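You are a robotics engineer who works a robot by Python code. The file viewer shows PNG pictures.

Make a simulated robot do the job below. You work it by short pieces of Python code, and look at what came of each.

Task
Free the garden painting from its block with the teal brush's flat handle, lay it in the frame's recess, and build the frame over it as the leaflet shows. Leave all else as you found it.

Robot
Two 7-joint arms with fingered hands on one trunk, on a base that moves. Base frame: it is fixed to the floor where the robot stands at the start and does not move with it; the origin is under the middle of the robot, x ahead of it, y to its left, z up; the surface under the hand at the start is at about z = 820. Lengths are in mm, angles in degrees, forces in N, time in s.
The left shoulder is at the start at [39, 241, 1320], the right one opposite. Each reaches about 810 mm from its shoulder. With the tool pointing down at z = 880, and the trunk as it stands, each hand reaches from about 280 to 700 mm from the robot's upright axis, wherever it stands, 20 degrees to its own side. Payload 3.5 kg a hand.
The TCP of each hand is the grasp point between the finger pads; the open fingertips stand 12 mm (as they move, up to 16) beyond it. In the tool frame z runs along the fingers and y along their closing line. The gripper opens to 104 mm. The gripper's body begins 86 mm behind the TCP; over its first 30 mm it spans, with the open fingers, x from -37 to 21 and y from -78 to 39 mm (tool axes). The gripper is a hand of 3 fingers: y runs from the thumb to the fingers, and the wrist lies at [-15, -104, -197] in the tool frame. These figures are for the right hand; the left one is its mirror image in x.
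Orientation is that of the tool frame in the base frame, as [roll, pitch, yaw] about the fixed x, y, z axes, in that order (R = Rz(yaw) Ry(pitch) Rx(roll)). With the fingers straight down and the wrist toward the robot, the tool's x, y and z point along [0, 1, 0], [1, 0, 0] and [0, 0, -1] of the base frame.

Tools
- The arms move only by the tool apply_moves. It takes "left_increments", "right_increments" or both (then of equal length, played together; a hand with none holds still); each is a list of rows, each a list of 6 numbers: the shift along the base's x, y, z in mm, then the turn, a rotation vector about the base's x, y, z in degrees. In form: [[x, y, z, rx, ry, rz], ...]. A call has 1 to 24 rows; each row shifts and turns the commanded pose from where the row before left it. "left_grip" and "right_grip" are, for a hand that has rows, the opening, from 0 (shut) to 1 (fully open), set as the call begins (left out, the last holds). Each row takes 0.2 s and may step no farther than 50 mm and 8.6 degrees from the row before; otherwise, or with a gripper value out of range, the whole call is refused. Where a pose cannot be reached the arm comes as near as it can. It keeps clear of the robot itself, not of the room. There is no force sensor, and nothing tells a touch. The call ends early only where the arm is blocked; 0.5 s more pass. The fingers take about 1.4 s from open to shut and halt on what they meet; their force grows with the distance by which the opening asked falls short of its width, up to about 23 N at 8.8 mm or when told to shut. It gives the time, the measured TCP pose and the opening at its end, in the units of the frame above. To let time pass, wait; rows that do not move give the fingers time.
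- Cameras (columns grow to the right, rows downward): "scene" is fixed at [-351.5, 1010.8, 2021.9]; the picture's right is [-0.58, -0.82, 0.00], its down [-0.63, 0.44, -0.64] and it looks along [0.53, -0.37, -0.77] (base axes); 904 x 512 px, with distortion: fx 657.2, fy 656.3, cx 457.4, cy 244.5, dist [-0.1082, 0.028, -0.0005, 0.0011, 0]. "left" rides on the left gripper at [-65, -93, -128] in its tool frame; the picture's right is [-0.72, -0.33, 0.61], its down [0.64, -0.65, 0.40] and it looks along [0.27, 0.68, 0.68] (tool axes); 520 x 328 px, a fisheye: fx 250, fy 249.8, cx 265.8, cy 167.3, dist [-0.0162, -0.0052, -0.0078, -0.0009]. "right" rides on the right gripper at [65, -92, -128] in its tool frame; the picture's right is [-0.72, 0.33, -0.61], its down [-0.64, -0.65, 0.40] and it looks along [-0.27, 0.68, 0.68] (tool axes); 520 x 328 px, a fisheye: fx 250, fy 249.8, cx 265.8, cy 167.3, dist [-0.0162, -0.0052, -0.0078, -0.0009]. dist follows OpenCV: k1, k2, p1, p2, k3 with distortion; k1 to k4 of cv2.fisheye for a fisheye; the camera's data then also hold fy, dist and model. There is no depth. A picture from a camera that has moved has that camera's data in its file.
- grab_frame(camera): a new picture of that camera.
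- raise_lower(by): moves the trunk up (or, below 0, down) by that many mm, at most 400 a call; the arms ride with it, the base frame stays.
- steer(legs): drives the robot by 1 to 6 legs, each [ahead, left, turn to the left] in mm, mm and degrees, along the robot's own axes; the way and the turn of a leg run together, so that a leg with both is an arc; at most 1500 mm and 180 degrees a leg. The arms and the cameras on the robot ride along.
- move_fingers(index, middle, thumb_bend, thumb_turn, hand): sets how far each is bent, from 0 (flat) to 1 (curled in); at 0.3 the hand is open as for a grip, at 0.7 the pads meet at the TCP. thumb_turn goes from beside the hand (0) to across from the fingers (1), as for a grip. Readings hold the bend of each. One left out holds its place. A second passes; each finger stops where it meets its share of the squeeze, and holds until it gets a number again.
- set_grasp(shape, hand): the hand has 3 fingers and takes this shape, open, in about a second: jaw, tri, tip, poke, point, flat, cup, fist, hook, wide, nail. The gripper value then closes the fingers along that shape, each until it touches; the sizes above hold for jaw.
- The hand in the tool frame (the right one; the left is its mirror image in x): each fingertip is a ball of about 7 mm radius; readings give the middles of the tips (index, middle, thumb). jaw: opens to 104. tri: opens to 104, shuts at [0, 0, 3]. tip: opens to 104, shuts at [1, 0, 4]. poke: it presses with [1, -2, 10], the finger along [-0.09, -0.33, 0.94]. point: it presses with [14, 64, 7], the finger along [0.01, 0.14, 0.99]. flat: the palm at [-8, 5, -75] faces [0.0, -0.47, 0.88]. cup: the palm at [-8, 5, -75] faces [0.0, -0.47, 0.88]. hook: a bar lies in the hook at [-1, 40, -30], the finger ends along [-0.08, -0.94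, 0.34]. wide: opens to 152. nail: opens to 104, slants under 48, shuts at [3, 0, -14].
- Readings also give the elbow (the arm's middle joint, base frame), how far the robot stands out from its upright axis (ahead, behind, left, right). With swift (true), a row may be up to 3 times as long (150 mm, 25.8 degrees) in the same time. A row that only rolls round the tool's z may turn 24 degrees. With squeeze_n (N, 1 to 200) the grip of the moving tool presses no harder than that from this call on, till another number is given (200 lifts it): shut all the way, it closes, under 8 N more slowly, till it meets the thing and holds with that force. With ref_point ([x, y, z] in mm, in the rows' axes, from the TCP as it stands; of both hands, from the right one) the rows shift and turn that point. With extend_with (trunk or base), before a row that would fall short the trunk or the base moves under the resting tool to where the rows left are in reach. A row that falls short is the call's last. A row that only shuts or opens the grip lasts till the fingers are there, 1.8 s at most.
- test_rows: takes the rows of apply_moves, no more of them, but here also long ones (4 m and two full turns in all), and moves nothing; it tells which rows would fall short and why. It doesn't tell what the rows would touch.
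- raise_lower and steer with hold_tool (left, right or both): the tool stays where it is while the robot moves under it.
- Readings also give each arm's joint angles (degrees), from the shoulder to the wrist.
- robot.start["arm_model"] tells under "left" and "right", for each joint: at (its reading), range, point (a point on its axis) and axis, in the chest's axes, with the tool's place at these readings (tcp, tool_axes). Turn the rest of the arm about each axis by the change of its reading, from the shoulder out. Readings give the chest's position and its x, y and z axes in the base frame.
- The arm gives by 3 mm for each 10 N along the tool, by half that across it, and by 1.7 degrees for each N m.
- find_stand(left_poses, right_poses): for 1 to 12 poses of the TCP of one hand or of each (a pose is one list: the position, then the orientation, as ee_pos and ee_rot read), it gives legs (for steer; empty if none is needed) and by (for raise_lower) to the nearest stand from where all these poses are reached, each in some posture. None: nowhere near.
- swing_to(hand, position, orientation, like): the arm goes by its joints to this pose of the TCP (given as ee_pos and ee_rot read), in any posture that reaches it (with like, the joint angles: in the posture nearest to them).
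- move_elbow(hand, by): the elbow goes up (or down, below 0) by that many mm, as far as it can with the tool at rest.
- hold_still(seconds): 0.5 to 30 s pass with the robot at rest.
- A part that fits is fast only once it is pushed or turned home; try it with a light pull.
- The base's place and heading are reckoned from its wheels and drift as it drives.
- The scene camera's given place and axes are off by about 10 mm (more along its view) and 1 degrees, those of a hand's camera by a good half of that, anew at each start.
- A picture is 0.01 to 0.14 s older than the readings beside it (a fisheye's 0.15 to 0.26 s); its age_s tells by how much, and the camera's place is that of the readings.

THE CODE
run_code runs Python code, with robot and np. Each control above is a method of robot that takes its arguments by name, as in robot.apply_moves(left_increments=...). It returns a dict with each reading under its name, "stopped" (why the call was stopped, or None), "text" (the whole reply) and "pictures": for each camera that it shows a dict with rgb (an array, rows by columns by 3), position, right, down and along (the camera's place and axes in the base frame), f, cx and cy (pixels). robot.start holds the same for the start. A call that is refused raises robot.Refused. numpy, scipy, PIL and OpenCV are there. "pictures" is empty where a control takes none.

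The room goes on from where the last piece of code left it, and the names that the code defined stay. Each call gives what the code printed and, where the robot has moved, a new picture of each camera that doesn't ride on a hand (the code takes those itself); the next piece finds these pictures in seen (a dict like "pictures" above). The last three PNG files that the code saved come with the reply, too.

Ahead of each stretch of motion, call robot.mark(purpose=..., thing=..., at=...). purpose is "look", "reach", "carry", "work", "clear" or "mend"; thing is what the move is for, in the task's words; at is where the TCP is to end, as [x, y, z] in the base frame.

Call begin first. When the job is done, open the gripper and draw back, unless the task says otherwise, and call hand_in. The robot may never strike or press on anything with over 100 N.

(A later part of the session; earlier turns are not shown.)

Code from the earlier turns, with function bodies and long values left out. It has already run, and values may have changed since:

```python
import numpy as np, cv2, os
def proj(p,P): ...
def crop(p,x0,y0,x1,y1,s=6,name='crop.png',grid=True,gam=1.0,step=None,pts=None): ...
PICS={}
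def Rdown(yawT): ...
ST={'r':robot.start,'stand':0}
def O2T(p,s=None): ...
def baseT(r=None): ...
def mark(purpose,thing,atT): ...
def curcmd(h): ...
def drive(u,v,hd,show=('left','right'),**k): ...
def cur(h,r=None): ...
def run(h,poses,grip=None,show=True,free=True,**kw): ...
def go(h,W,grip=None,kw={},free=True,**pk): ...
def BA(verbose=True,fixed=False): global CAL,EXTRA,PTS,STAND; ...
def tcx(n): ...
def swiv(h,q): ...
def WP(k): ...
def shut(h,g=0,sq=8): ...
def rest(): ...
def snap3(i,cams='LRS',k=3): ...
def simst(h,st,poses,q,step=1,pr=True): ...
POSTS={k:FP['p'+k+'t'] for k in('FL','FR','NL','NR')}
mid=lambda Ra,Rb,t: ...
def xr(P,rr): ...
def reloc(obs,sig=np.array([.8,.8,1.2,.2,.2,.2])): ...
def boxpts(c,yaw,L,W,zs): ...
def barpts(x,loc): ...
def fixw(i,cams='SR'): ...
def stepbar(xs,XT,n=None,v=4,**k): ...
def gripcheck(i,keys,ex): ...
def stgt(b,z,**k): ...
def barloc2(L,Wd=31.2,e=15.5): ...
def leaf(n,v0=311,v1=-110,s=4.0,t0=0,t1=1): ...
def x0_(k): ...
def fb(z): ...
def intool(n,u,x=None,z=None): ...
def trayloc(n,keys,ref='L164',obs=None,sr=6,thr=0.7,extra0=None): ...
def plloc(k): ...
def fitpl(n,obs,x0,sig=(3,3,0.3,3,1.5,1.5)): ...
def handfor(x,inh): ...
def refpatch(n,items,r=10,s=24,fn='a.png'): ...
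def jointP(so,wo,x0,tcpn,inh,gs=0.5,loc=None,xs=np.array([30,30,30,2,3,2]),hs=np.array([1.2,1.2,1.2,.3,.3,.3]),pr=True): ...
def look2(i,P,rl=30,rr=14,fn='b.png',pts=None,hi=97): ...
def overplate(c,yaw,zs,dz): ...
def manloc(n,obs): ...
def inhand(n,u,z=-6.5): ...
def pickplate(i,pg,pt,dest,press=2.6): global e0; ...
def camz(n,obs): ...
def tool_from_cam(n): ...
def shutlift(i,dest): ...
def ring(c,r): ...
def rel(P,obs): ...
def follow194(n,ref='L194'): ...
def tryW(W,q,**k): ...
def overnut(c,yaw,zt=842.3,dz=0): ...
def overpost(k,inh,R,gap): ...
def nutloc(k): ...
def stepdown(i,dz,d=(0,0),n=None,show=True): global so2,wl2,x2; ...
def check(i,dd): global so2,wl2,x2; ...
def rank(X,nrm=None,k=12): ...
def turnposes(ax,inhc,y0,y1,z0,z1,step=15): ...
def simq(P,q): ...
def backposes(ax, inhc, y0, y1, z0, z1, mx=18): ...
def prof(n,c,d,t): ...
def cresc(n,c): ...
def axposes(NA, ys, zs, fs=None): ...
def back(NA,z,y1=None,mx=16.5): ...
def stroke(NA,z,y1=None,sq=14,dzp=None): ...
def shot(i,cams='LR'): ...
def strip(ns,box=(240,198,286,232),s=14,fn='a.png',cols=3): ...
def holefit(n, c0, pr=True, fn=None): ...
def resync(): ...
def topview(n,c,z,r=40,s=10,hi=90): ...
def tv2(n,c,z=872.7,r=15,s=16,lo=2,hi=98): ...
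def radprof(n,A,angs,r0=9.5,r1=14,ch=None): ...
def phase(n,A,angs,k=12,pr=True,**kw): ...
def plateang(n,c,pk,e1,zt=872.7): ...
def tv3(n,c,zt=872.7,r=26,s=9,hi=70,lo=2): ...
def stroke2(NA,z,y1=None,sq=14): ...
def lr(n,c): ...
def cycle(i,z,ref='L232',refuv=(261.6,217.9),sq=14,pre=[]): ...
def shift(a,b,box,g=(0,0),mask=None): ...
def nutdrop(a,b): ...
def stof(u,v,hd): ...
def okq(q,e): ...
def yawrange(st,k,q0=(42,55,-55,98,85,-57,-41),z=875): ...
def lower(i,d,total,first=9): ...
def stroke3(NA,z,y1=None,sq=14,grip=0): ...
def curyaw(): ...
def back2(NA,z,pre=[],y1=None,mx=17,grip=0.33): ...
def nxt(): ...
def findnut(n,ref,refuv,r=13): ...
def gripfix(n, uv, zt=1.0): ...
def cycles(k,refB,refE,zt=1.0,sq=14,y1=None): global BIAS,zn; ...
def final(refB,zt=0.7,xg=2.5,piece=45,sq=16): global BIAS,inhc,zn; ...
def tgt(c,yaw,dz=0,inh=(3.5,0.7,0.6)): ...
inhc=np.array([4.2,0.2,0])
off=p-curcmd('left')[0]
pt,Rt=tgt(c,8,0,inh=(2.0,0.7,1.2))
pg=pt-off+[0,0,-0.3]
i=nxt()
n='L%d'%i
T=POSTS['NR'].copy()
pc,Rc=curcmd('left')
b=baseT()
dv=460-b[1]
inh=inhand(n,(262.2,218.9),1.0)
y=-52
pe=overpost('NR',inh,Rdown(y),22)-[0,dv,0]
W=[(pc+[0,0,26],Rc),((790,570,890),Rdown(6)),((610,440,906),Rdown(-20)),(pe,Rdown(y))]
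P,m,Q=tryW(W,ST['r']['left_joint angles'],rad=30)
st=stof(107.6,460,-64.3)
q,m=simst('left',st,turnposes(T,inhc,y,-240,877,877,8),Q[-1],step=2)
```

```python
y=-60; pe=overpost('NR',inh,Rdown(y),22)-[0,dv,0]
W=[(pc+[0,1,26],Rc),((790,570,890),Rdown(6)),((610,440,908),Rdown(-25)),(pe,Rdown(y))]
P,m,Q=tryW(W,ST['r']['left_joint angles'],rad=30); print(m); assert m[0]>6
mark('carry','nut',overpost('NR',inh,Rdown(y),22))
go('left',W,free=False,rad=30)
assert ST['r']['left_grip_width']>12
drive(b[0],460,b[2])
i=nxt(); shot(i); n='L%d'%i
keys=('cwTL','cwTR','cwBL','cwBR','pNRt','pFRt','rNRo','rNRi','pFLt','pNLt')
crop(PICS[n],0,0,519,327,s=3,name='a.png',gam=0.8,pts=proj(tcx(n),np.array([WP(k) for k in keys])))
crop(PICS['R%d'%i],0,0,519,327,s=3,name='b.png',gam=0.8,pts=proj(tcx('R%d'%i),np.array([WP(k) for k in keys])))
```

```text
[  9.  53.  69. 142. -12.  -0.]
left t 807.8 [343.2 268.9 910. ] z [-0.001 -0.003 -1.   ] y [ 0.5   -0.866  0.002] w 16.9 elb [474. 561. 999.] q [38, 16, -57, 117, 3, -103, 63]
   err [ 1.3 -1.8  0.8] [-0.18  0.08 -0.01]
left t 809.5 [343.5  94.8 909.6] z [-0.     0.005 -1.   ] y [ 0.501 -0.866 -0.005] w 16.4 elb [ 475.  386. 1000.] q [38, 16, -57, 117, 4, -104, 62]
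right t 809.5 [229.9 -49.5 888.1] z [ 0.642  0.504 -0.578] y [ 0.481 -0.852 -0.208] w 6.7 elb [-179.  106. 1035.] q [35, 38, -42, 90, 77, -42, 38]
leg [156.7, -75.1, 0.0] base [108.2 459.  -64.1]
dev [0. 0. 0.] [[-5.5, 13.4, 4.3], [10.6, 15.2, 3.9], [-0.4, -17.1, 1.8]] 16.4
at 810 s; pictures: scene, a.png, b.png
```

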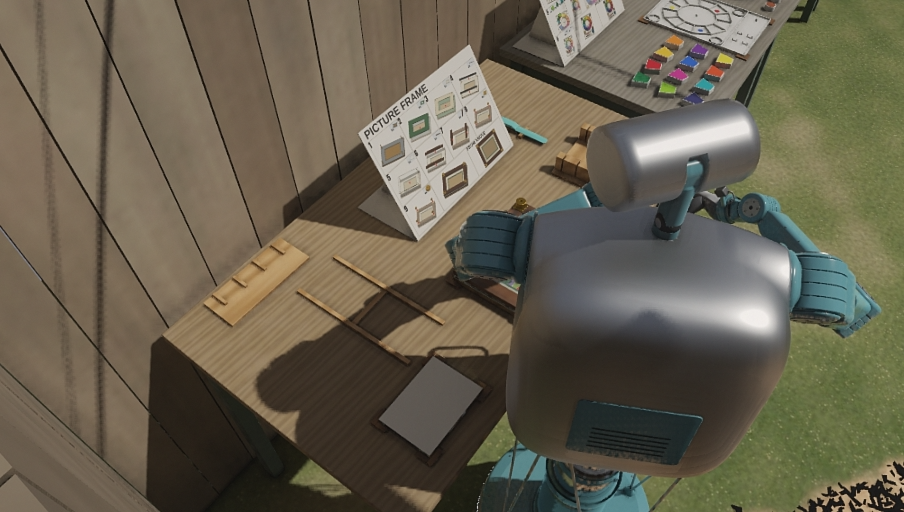

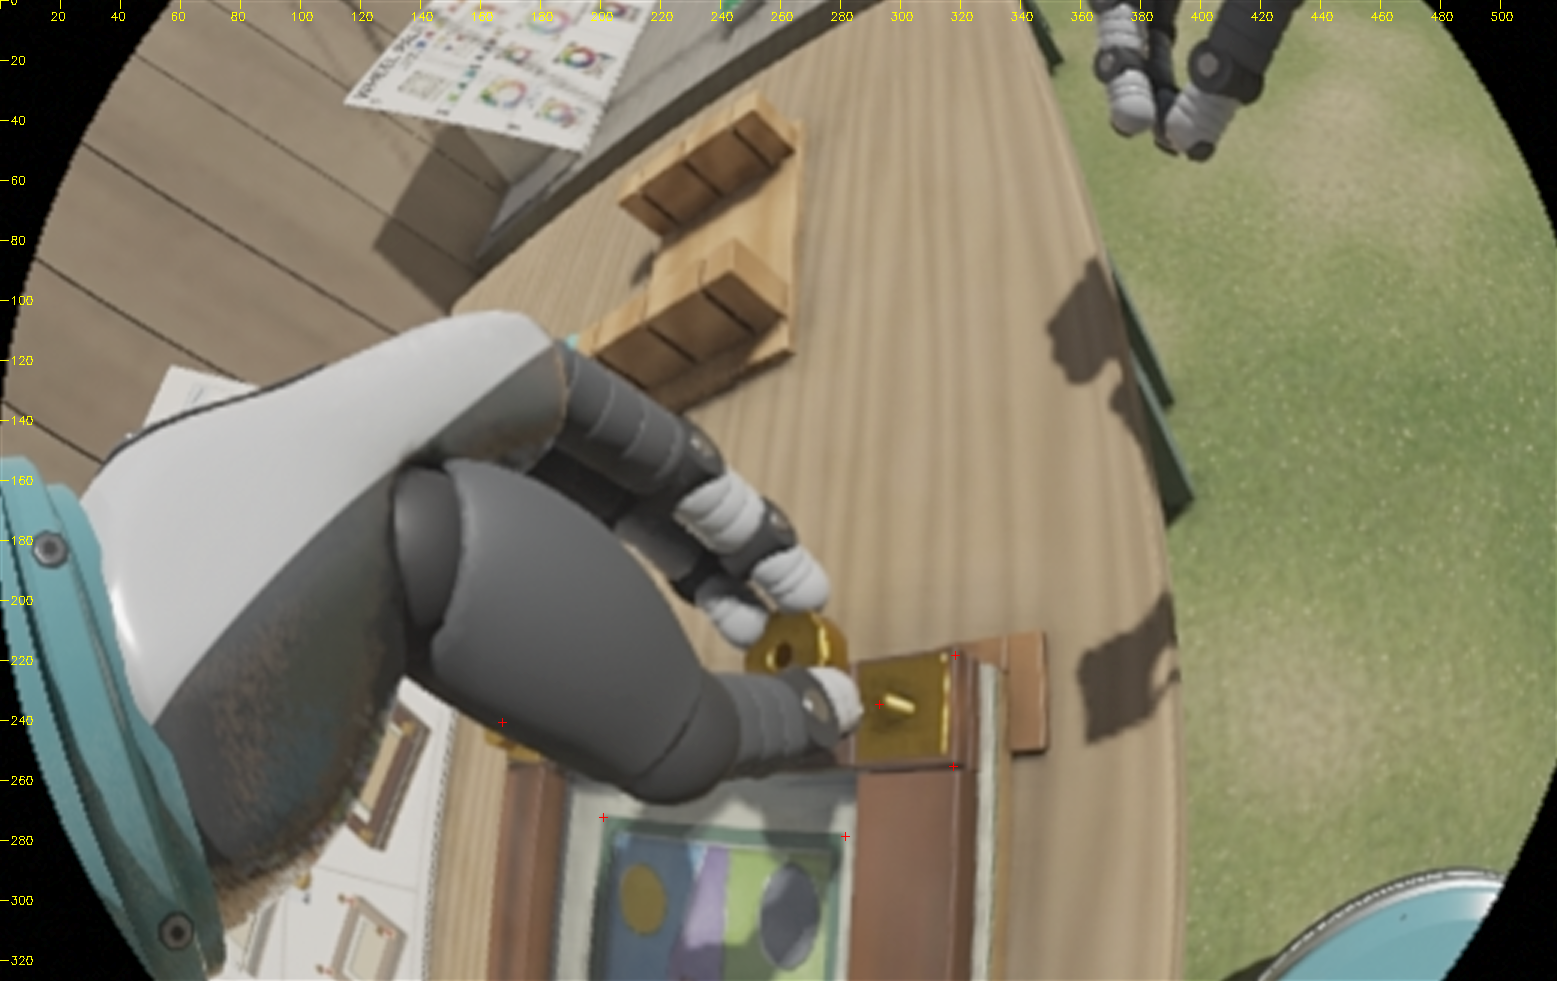

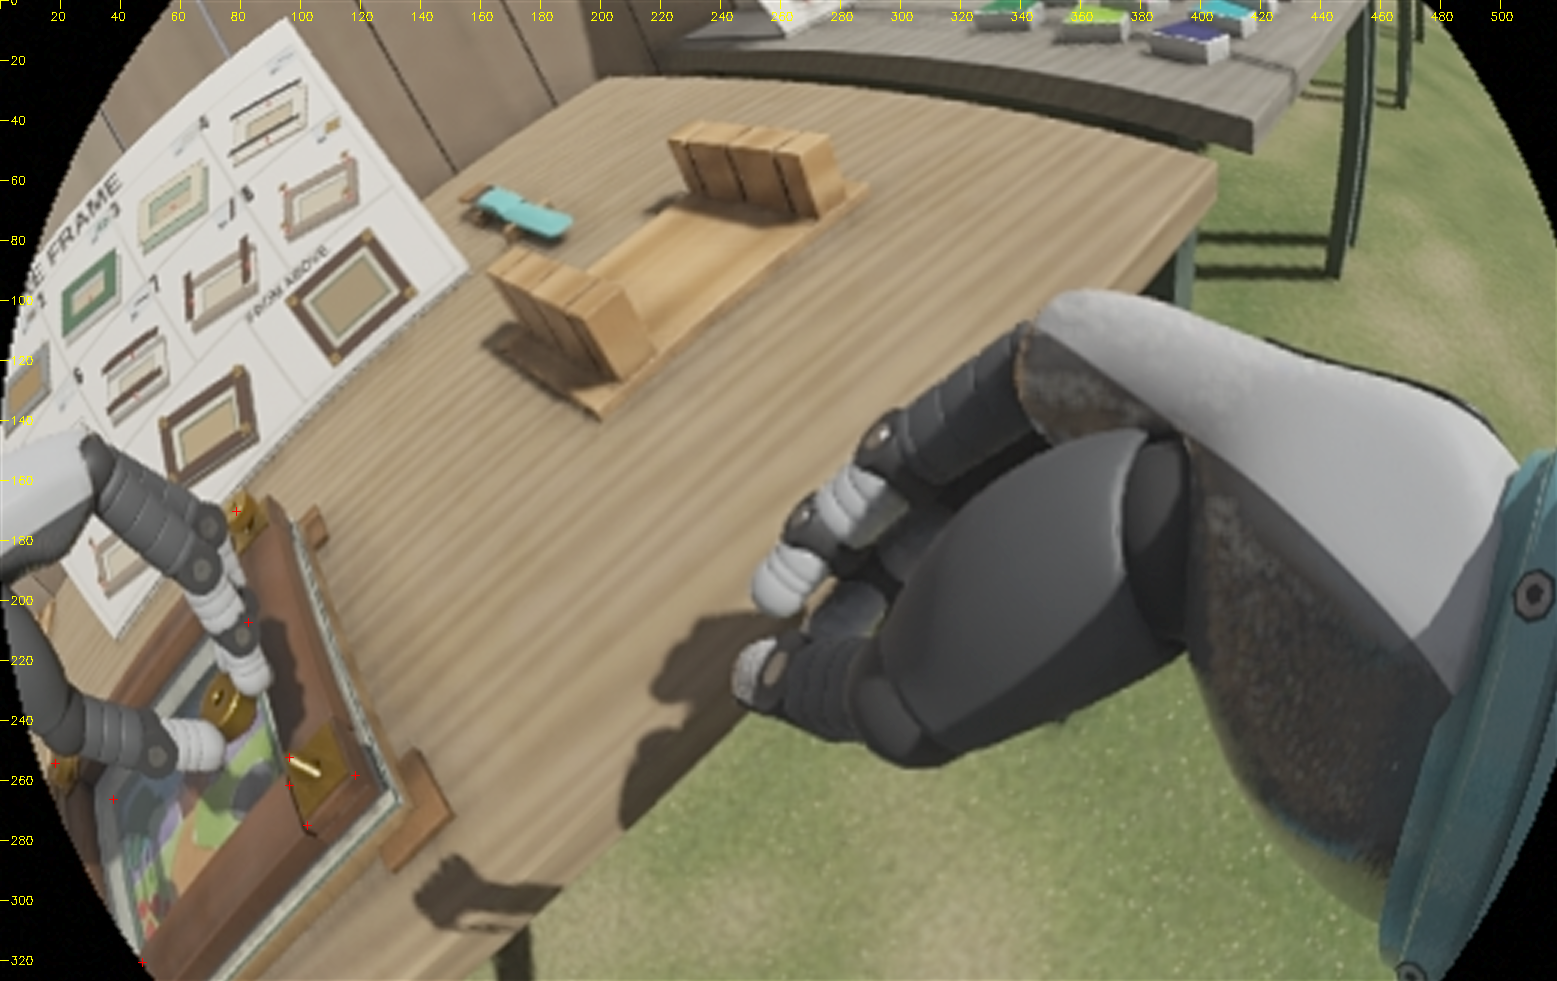

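```python
refpatch(n,['cwTR','cwBR','pNRt','rNRo','rNRi',(343.3,100.5,858)],r=10,s=24,fn='a.png')
refpatch('R%d'%i,['pNRt',(343.3,100.5,858),'rNRo','rNRi',tuple((T+[0,-4,36]).round(1).tolist()),(531.3,100.1,876.3),'cwBL','cwTL'],r=10,s=24,fn='b.png')
strip([n],box=(240,198,286,232),s=20,cols=1,fn='c.png')
```

```text
cwTR [201.1 272.3] cwBR [281.6 278.6] pNRt [293.1 234.5] rNRo [318.3 218.4] rNRi [317.8 255.5] (343.3, 100.5, 858) [302.5 237.7] pNRt [ 96.3 252.4] (343.3, 100.5, 858) [105.9 257.6] rNRo [118.4 258.5] rNRi [102.4 275.1] (343.3, 96.5, 908.7) [ 73.1 234.7] (531.3, 100.1, 876.3) [ 77.1 169.1] cwBL [ 47.4 320.8] cwTL [ 37.6 266.5]
at 810 s; pictures: a.png, b.png, c.png
```

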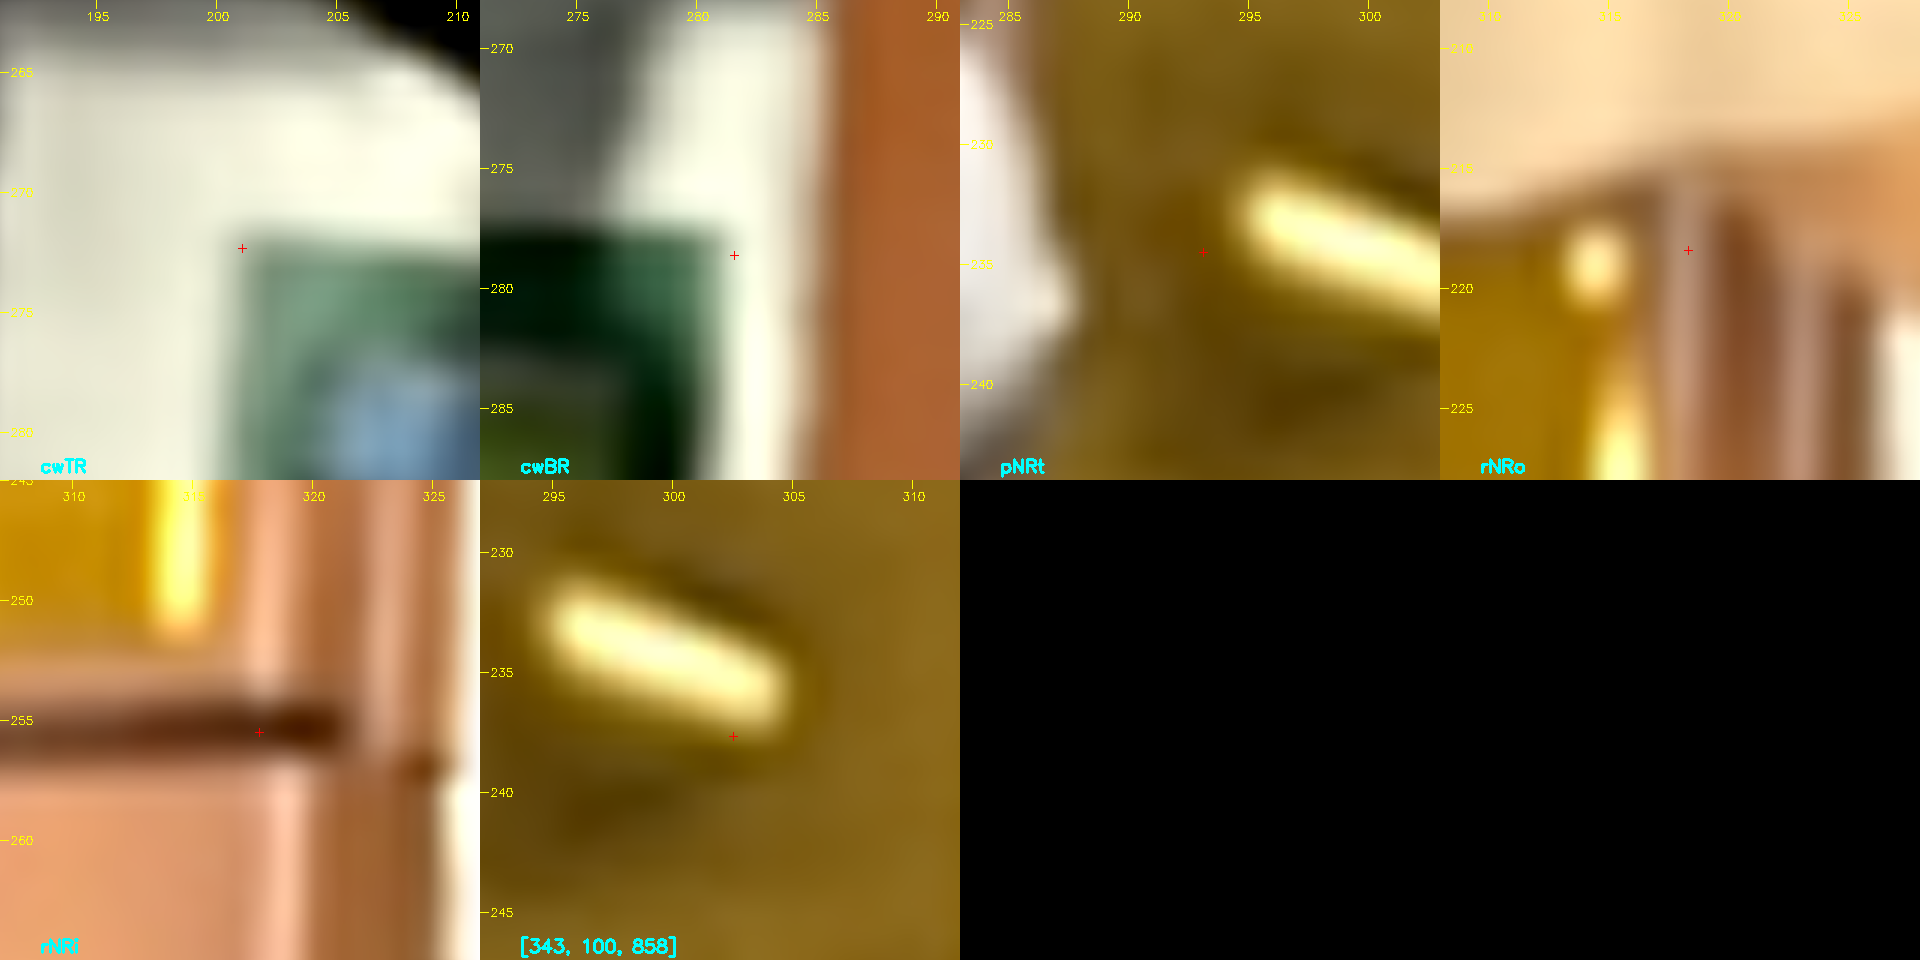

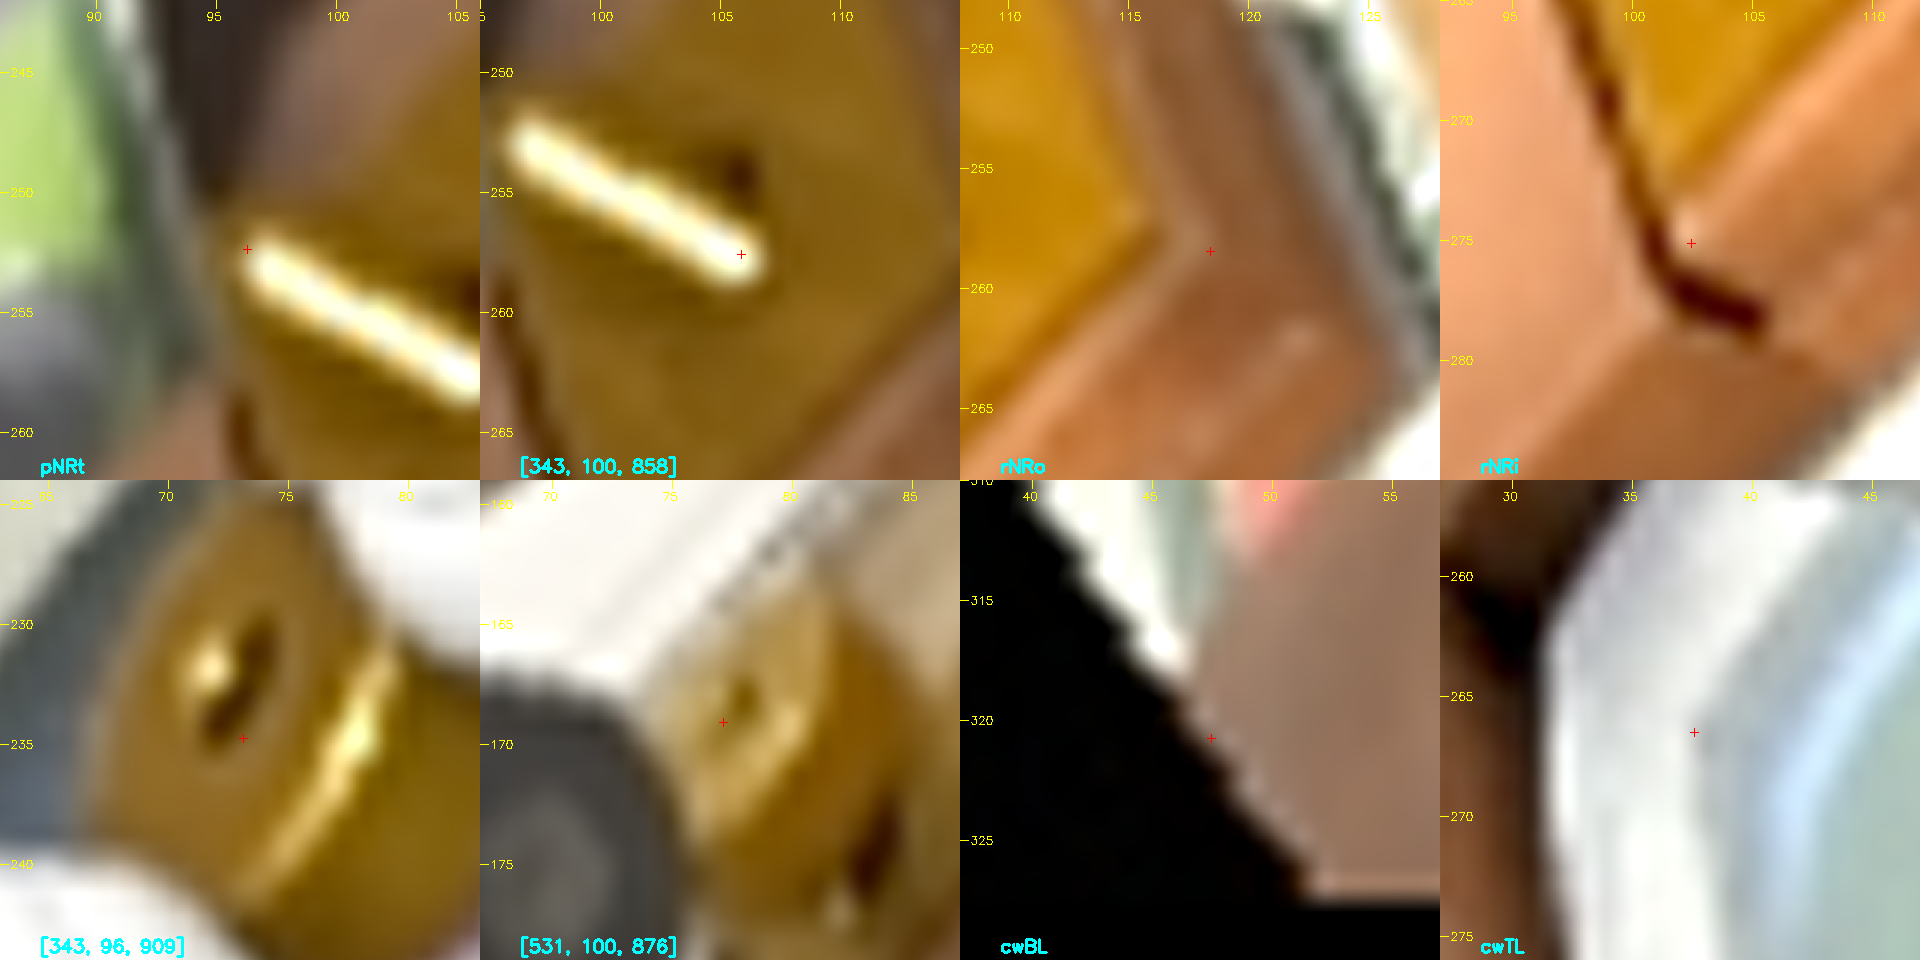

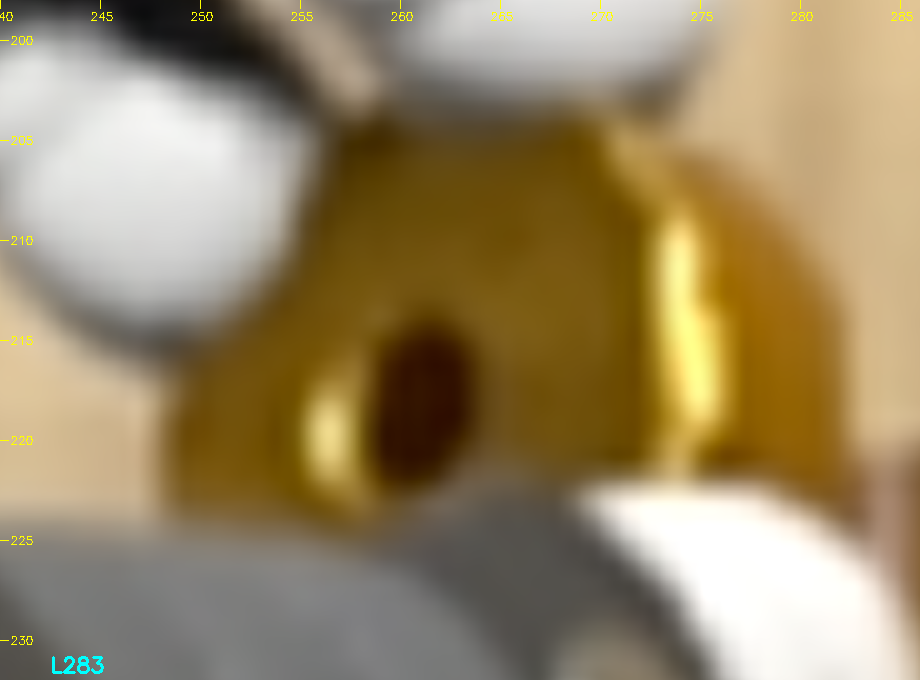

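```python
rn='R%d'%i
obs=[(n,'cwTR',(200.8,271.6)),(n,'cwBR',(281.4,277.5)),(n,'pNRt',(293.2,232.9)),(n,'rNRi',(318,254.3)),(n,(343.3,100.5,858),(302.4,236.0)),
     (rn,'pNRt',(96.0,252.3)),(rn,(343.3,100.5,858),(105.3,257.4)),(rn,(531.3,100.1,876.4),(77.8,168.2)),(rn,'cwTL',(37.7,266.5)),(rn,'rNRi',(102.0,274.9))]
reloc(obs)
uv=(259.9,218.6); inh=inhand(n,uv,0.8); print(inh)
x=jointP([(n,'top',uv,0.3),(rn,'top',(72.7,232.4),0.3)],[o+(0.4,) for o in obs],[*T[:2],908,0,0,0],n,inh,gs=0.8,loc=nutloc)
print('offset',(x[:3]-T).round(2))
```

```text
base [108.2 458.5 -64.1] -> [108.09 458.28 -64.02] {'L283': [0.04, 0.27, 0.57, -0.04, -0.06, -0.04], 'R283': [0.33, 0.26, 0.61, 0.01, 0.1, 0.04]}
[('R283', [531.0, 100.0, 876.0], [-0.7, 0.4])]
[ 4.28039222 -0.26854791  0.8       ]
x [347.83  97.03 907.89   0.    -0.     0.  ] sd [0.46 0.28 0.51 2.   3.   2.  ]
{'L283': [0.3, 0.54, 0.92, -0.07, -0.02, -0.08], 'R283': [0.6, 0.08, 0.52, 0.0, 0.14, 0.06]}
[]
in tool [ 4.29 -0.27  0.9 ] true tcp [344.3  94.6 908.8] cmd [343.9  94.8 909.8]
offset [ 4.58 -3.49 35.19]
at 810 s; pictures: none, as the robot has not moved
```

```python
pc,Rc=curcmd('left'); Rn=Rdown(-60); d=np.array([-4.58,3.49,-17.7]); 
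pe=pc+d+(Rc-Rn)@inh
mark('carry','nut',pe-[0,0,14])
run('left',[(pc+(pe-pc)*f,Rn) for f in (0.2,0.55,0.88,1.0)],free=False)
i0=i; i=nxt(); shot(i); n='L%d'%i; rn='R%d'%i; EXTRA[n]=EXTRA['L283']; EXTRA[rn]=EXTRA['R283']
refpatch(n,['cwTR','cwBR','rNRi',(343.3,100.5,858),tuple((T+[0,0,17.5]).round(1).tolist())],r=10,s=24,fn='a.png')
look2(i,T+[0,0,8],26,26,pts=np.array([T,T+[0,0,17.5]]))
```

```text
left t 811.9 [338.6  99.3 891.6] z [-0.     0.004 -1.   ] y [ 0.503 -0.864 -0.004] w 17.4 elb [470. 397. 993.] q [36, 16, -59, 116, 2, -102, 64]
   err [-0.7  1.  -0.4] [0.24 0.01 0.18]
dev [-0.55  1.   -0.5 ] [[-5.5, 13.4, 4.3], [10.9, 15.8, 2.8], [0.4, -17.0, 2.2]] 16.8
cwTR [187.3 265.4] cwBR [265.6 271.2] rNRi [300.9 245.6] (343.3, 100.5, 858) [285.4 226.9] (343.3, 100.5, 890.2) [259.2 216.9]
at 812 s; pictures: scene, a.png, b.png
```

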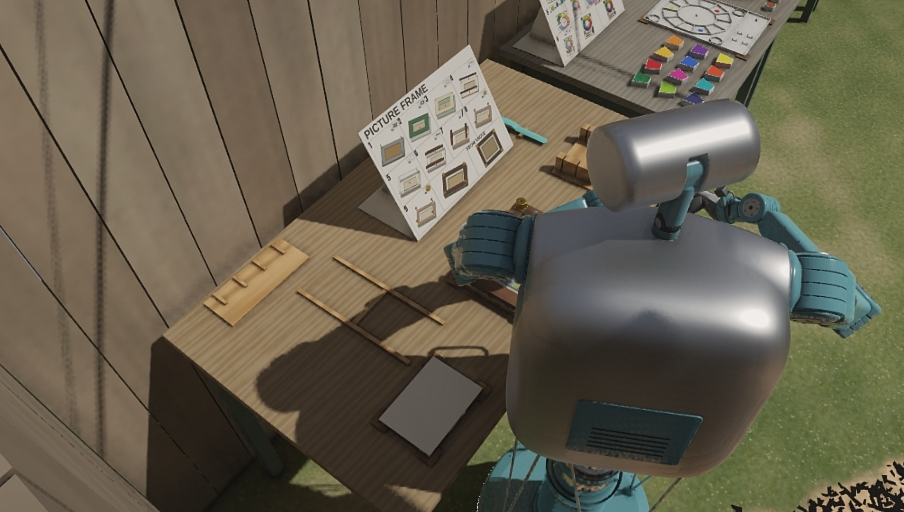

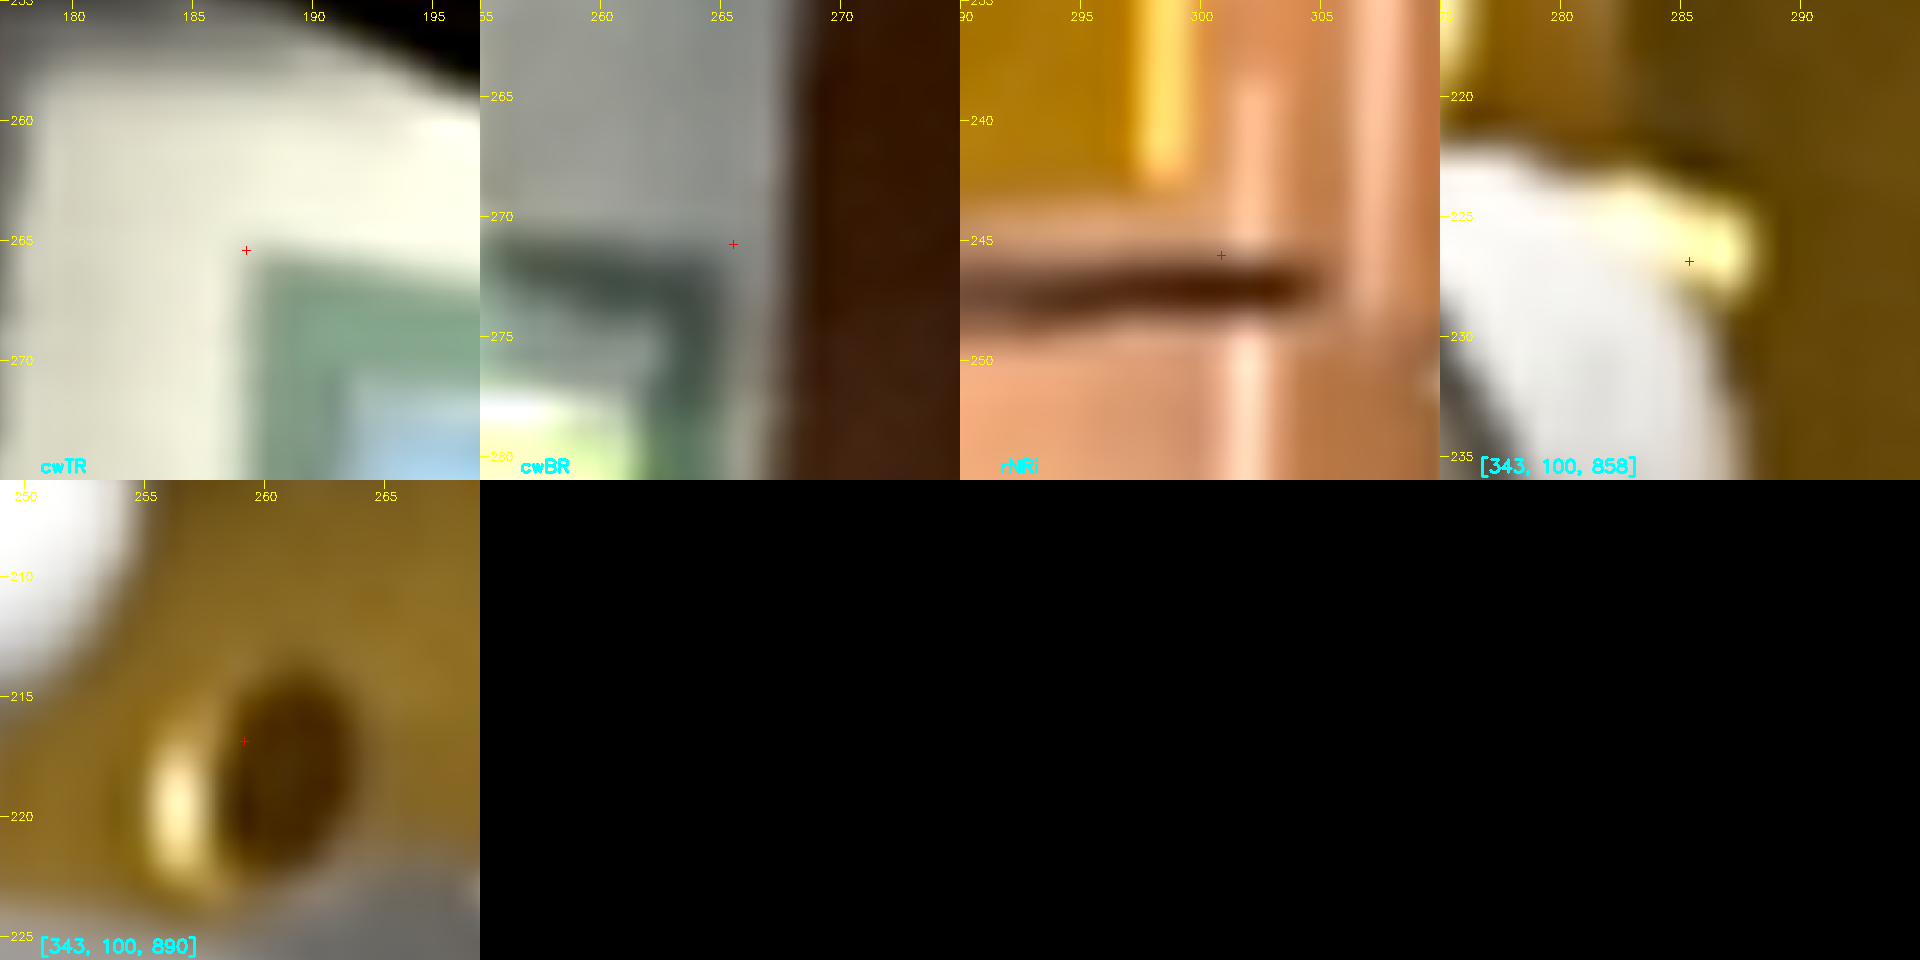

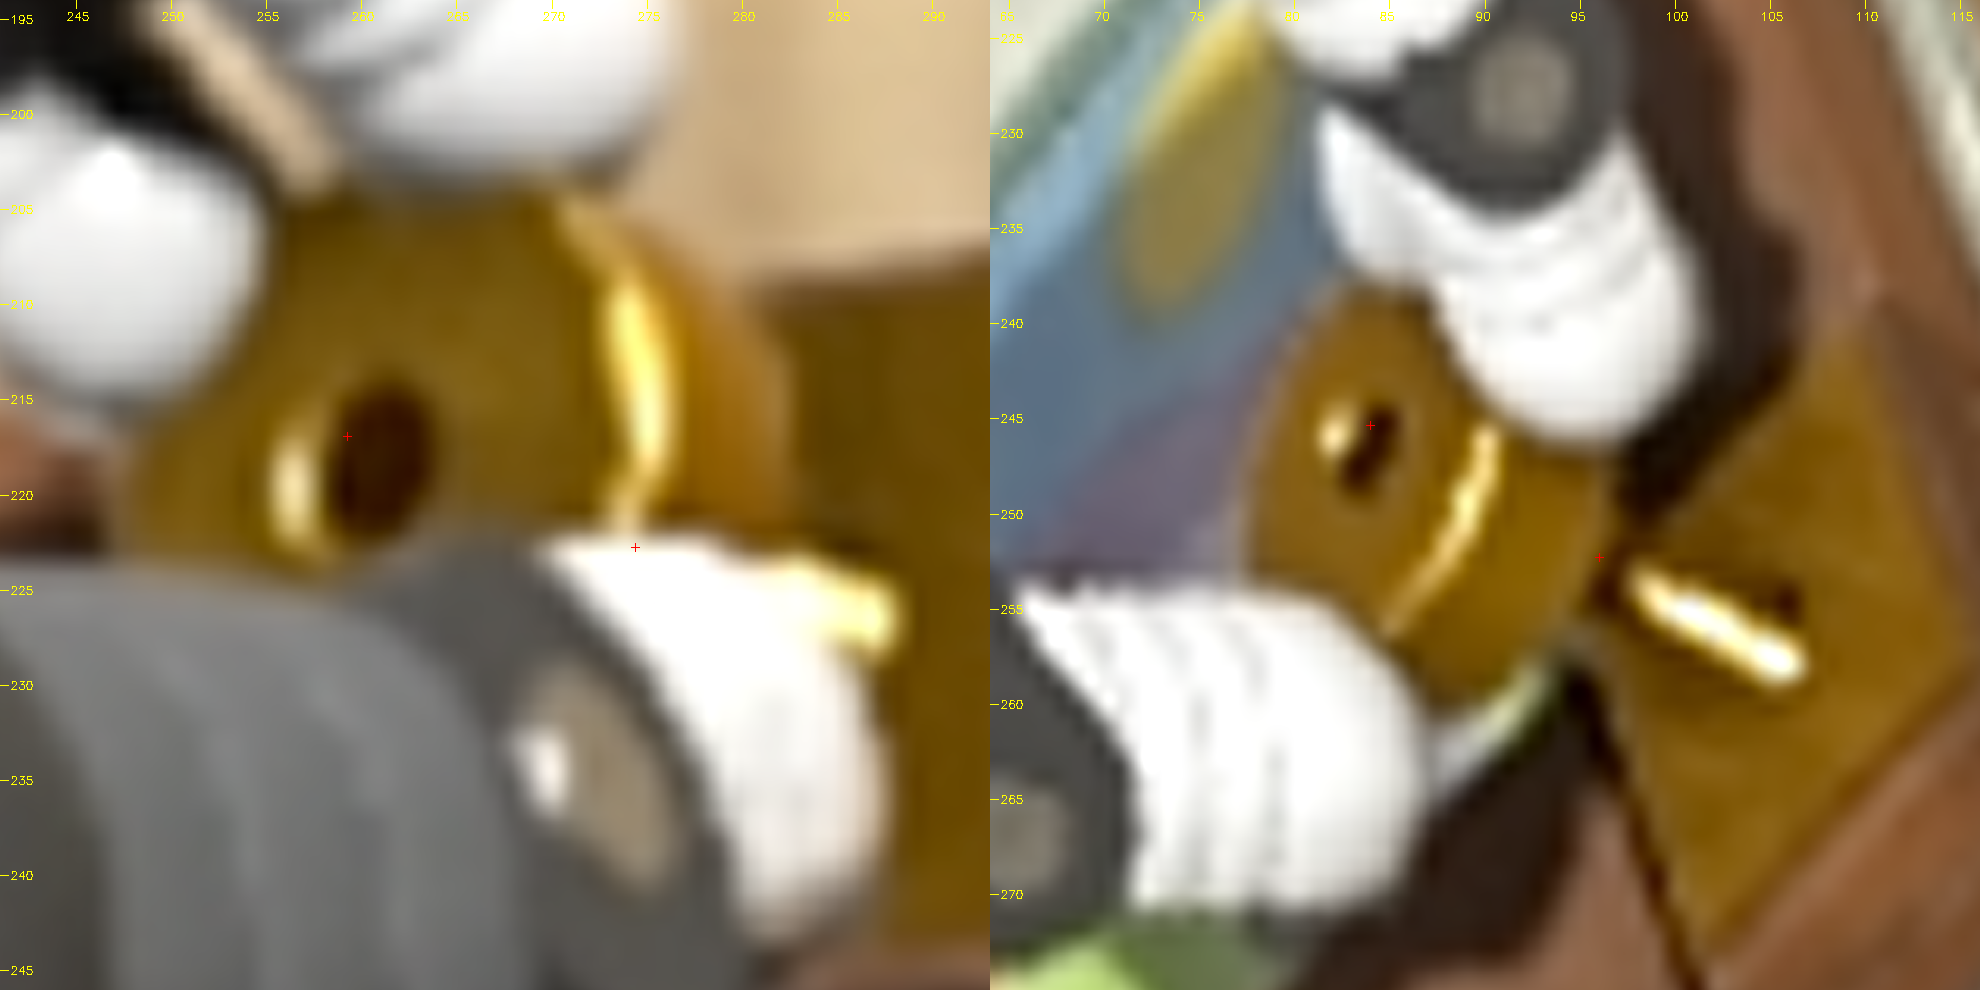

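```python
RW=[(k,u) for nn,k,u in obs if nn=='R283']
wl=[(n,'cwTR',(187.4,265.4)),(n,'cwBR',(265.3,271.6)),(n,'rNRi',(302.0,246.0),0.5),(n,(343.3,100.5,858),(285.7,226.4),0.5)]
x=jointP([(n,'top',uv,0.3),(rn,'top',(83.4,246.4),0.3)],wl+fixw(i,'R'),[*T[:2],890,0,0,0],n,inh,gs=0.8,loc=nutloc)
o=x[:3]-T; print('offset',o.round(2))
if np.abs(o[:2]).max()<2.5:
    i=nxt(); lower(i,-o[:2],o[2]-1.7,first=8)
    EXTRA['L%d'%i]=EXTRA['L284']; EXTRA['R%d'%i]=EXTRA['R284']
    look2(i,T+[0,0,2],26,22,pts=np.array([T,T+[0,0,3]]+list(ring(T+[0,0,3],11.6))))
```

```text
x [342.76 101.72 890.28  -0.     0.     0.  ] sd [0.52 0.29 0.53 2.   3.   2.  ]
{'L284': [-0.04, 0.46, 0.75, -0.1, -0.03, 0.03], 'R284': [0.53, 0.22, 0.68, 0.0, 0.16, 0.05]}
[('L284', 'rNRi', [-0.9, -0.2])]
in tool [ 4.38 -0.47  0.63] true tcp [339.2  99.1 890.9] cmd [339.3  98.3 892.1]
offset [-0.5   1.2  17.58]
left t 813.4 [339.2  98.3 885. ] z [-0.001  0.004 -1.   ] y [ 0.502 -0.865 -0.004] w 16.8 elb [476. 398. 992.] q [36, 16, -59, 115, 1, -100, 64]
   err [-0.6  1.2  1. ] [0.25 0.04 0.15]
dev [-0.04  0.18  1.47] [[-5.5, 13.4, 4.3], [10.9, 15.8, 2.8], [0.4, -17.0, 2.2]]
dev [-0.48  1.2   0.96] [[-5.5, 13.4, 4.3], [10.9, 15.8, 2.8], [0.4, -17.0, 2.2]] 16.8
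dev rel [0.06 0.2  1.46]
at 814 s; pictures: scene, b.png
```

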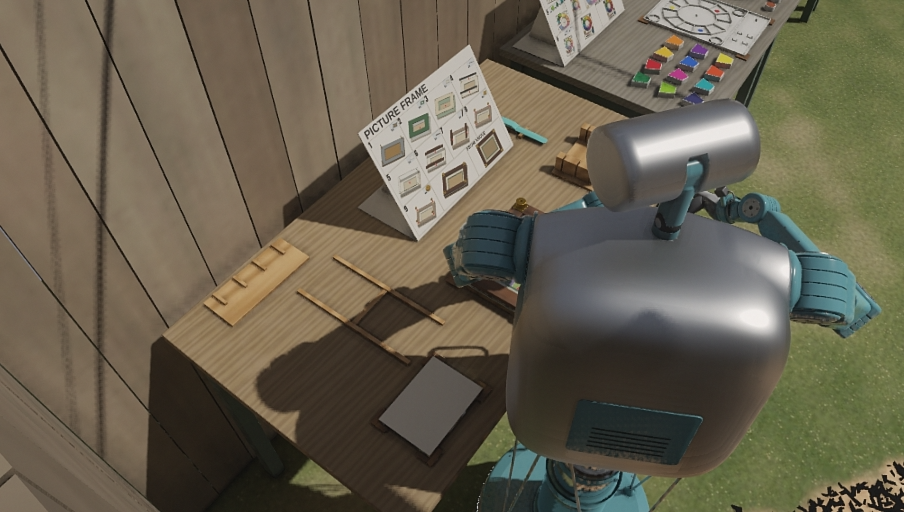

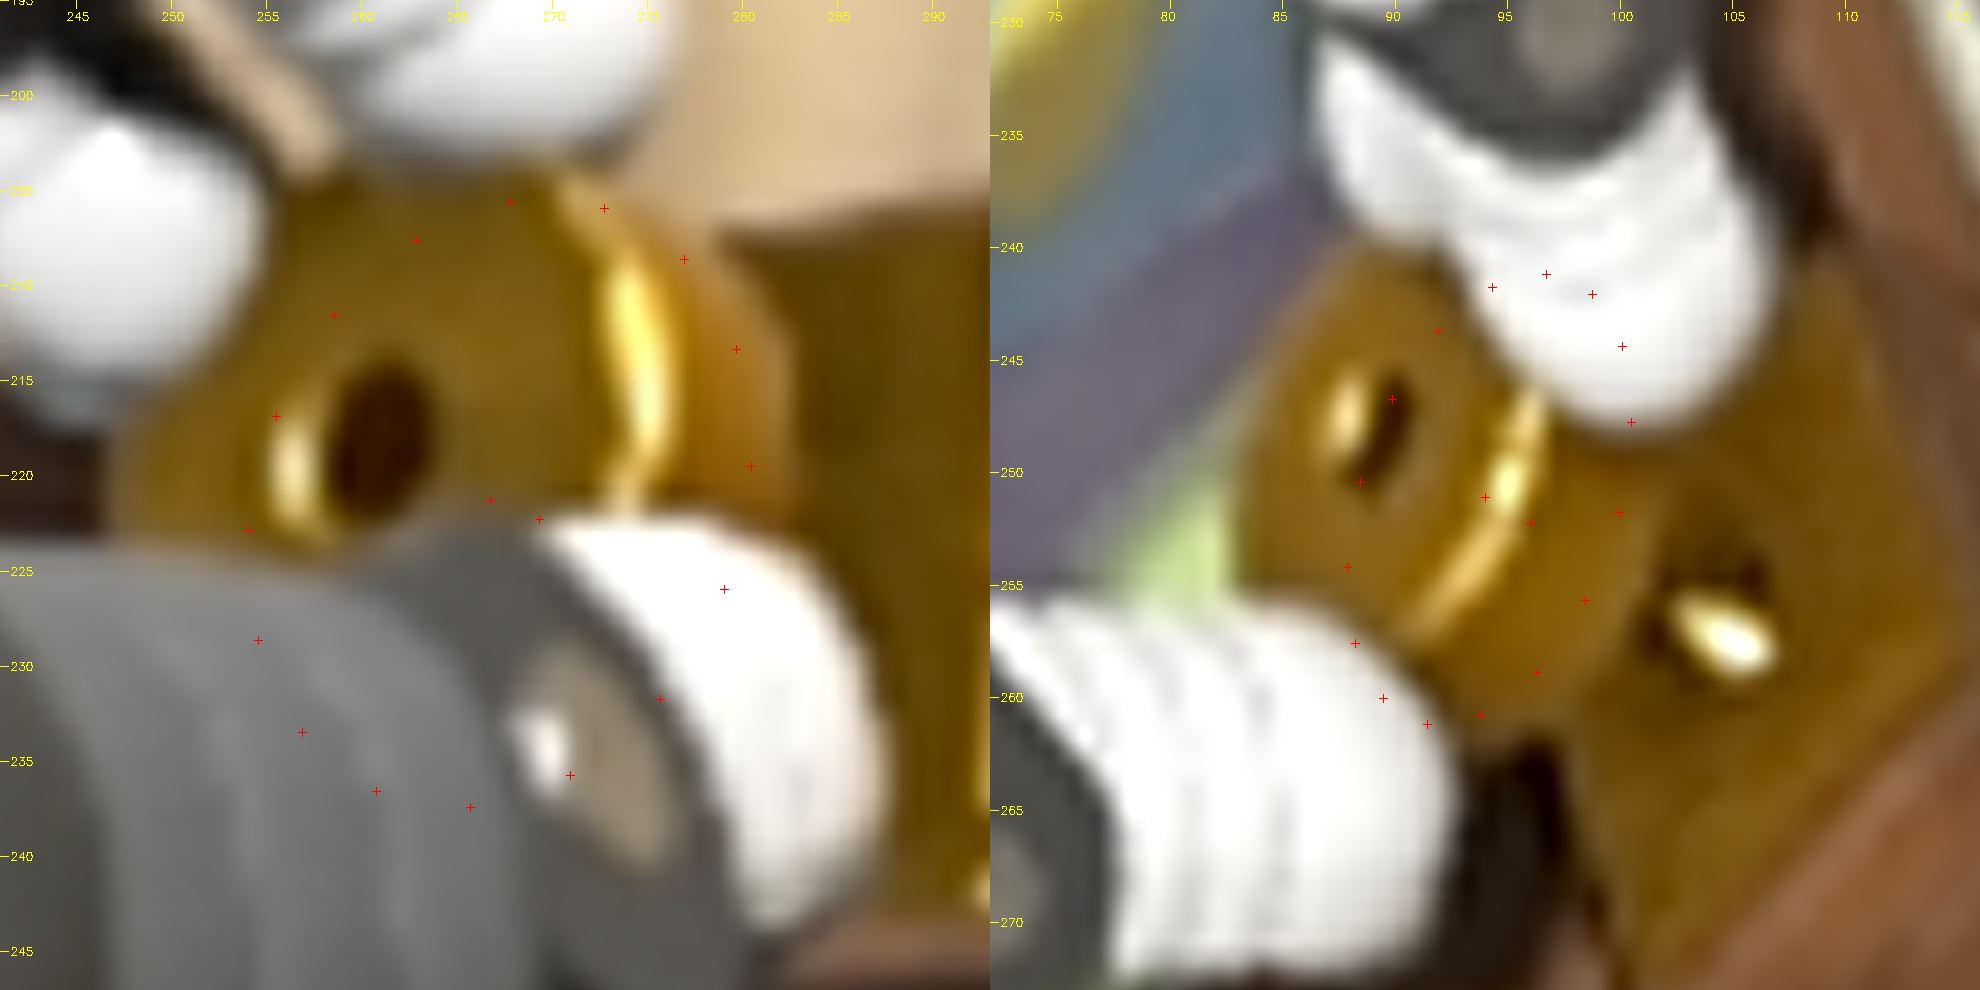

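```python
def shot(i,cams='LR'):
    rest(); snap3(i,cams,k=6)
    EXTRA['L%d'%i]=EXTRA['L284']; EXTRA['R%d'%i]=EXTRA['R284']
    print('dev',(cur('left')[0]-curcmd('left')[0]).round(2),ST['r']['left_fingertips'],ST['r']['left_grip_width'])
pc,Rc=curcmd('left')
run('left',[(pc+[0,0,-z],Rc) for z in (2.5,5.5,7.9)],free=False)
i=nxt(); shot(i); n='L%d'%i; rn='R%d'%i
look2(i,T+[0,0,2],26,22,pts=np.array([T,T+[0,0,3]]+list(ring(T+[0,0,3],11.6))))
```

```text
left t 815.0 [339.1  98.2 876.9] z [ 0.     0.005 -1.   ] y [ 0.502 -0.865 -0.004] w 17.3 elb [472. 397. 992.] q [35, 16, -59, 114, 1, -99, 64]
   err [-0.7  1.1  0.7] [ 0.26 -0.01  0.16]
dev [-0.8   1.16  0.71] [[-6.1, 11.6, 4.1], [12.4, 14.5, 2.6], [0.4, -17.0, 2.2]] 16.4
at 815 s; pictures: scene, b.png
```

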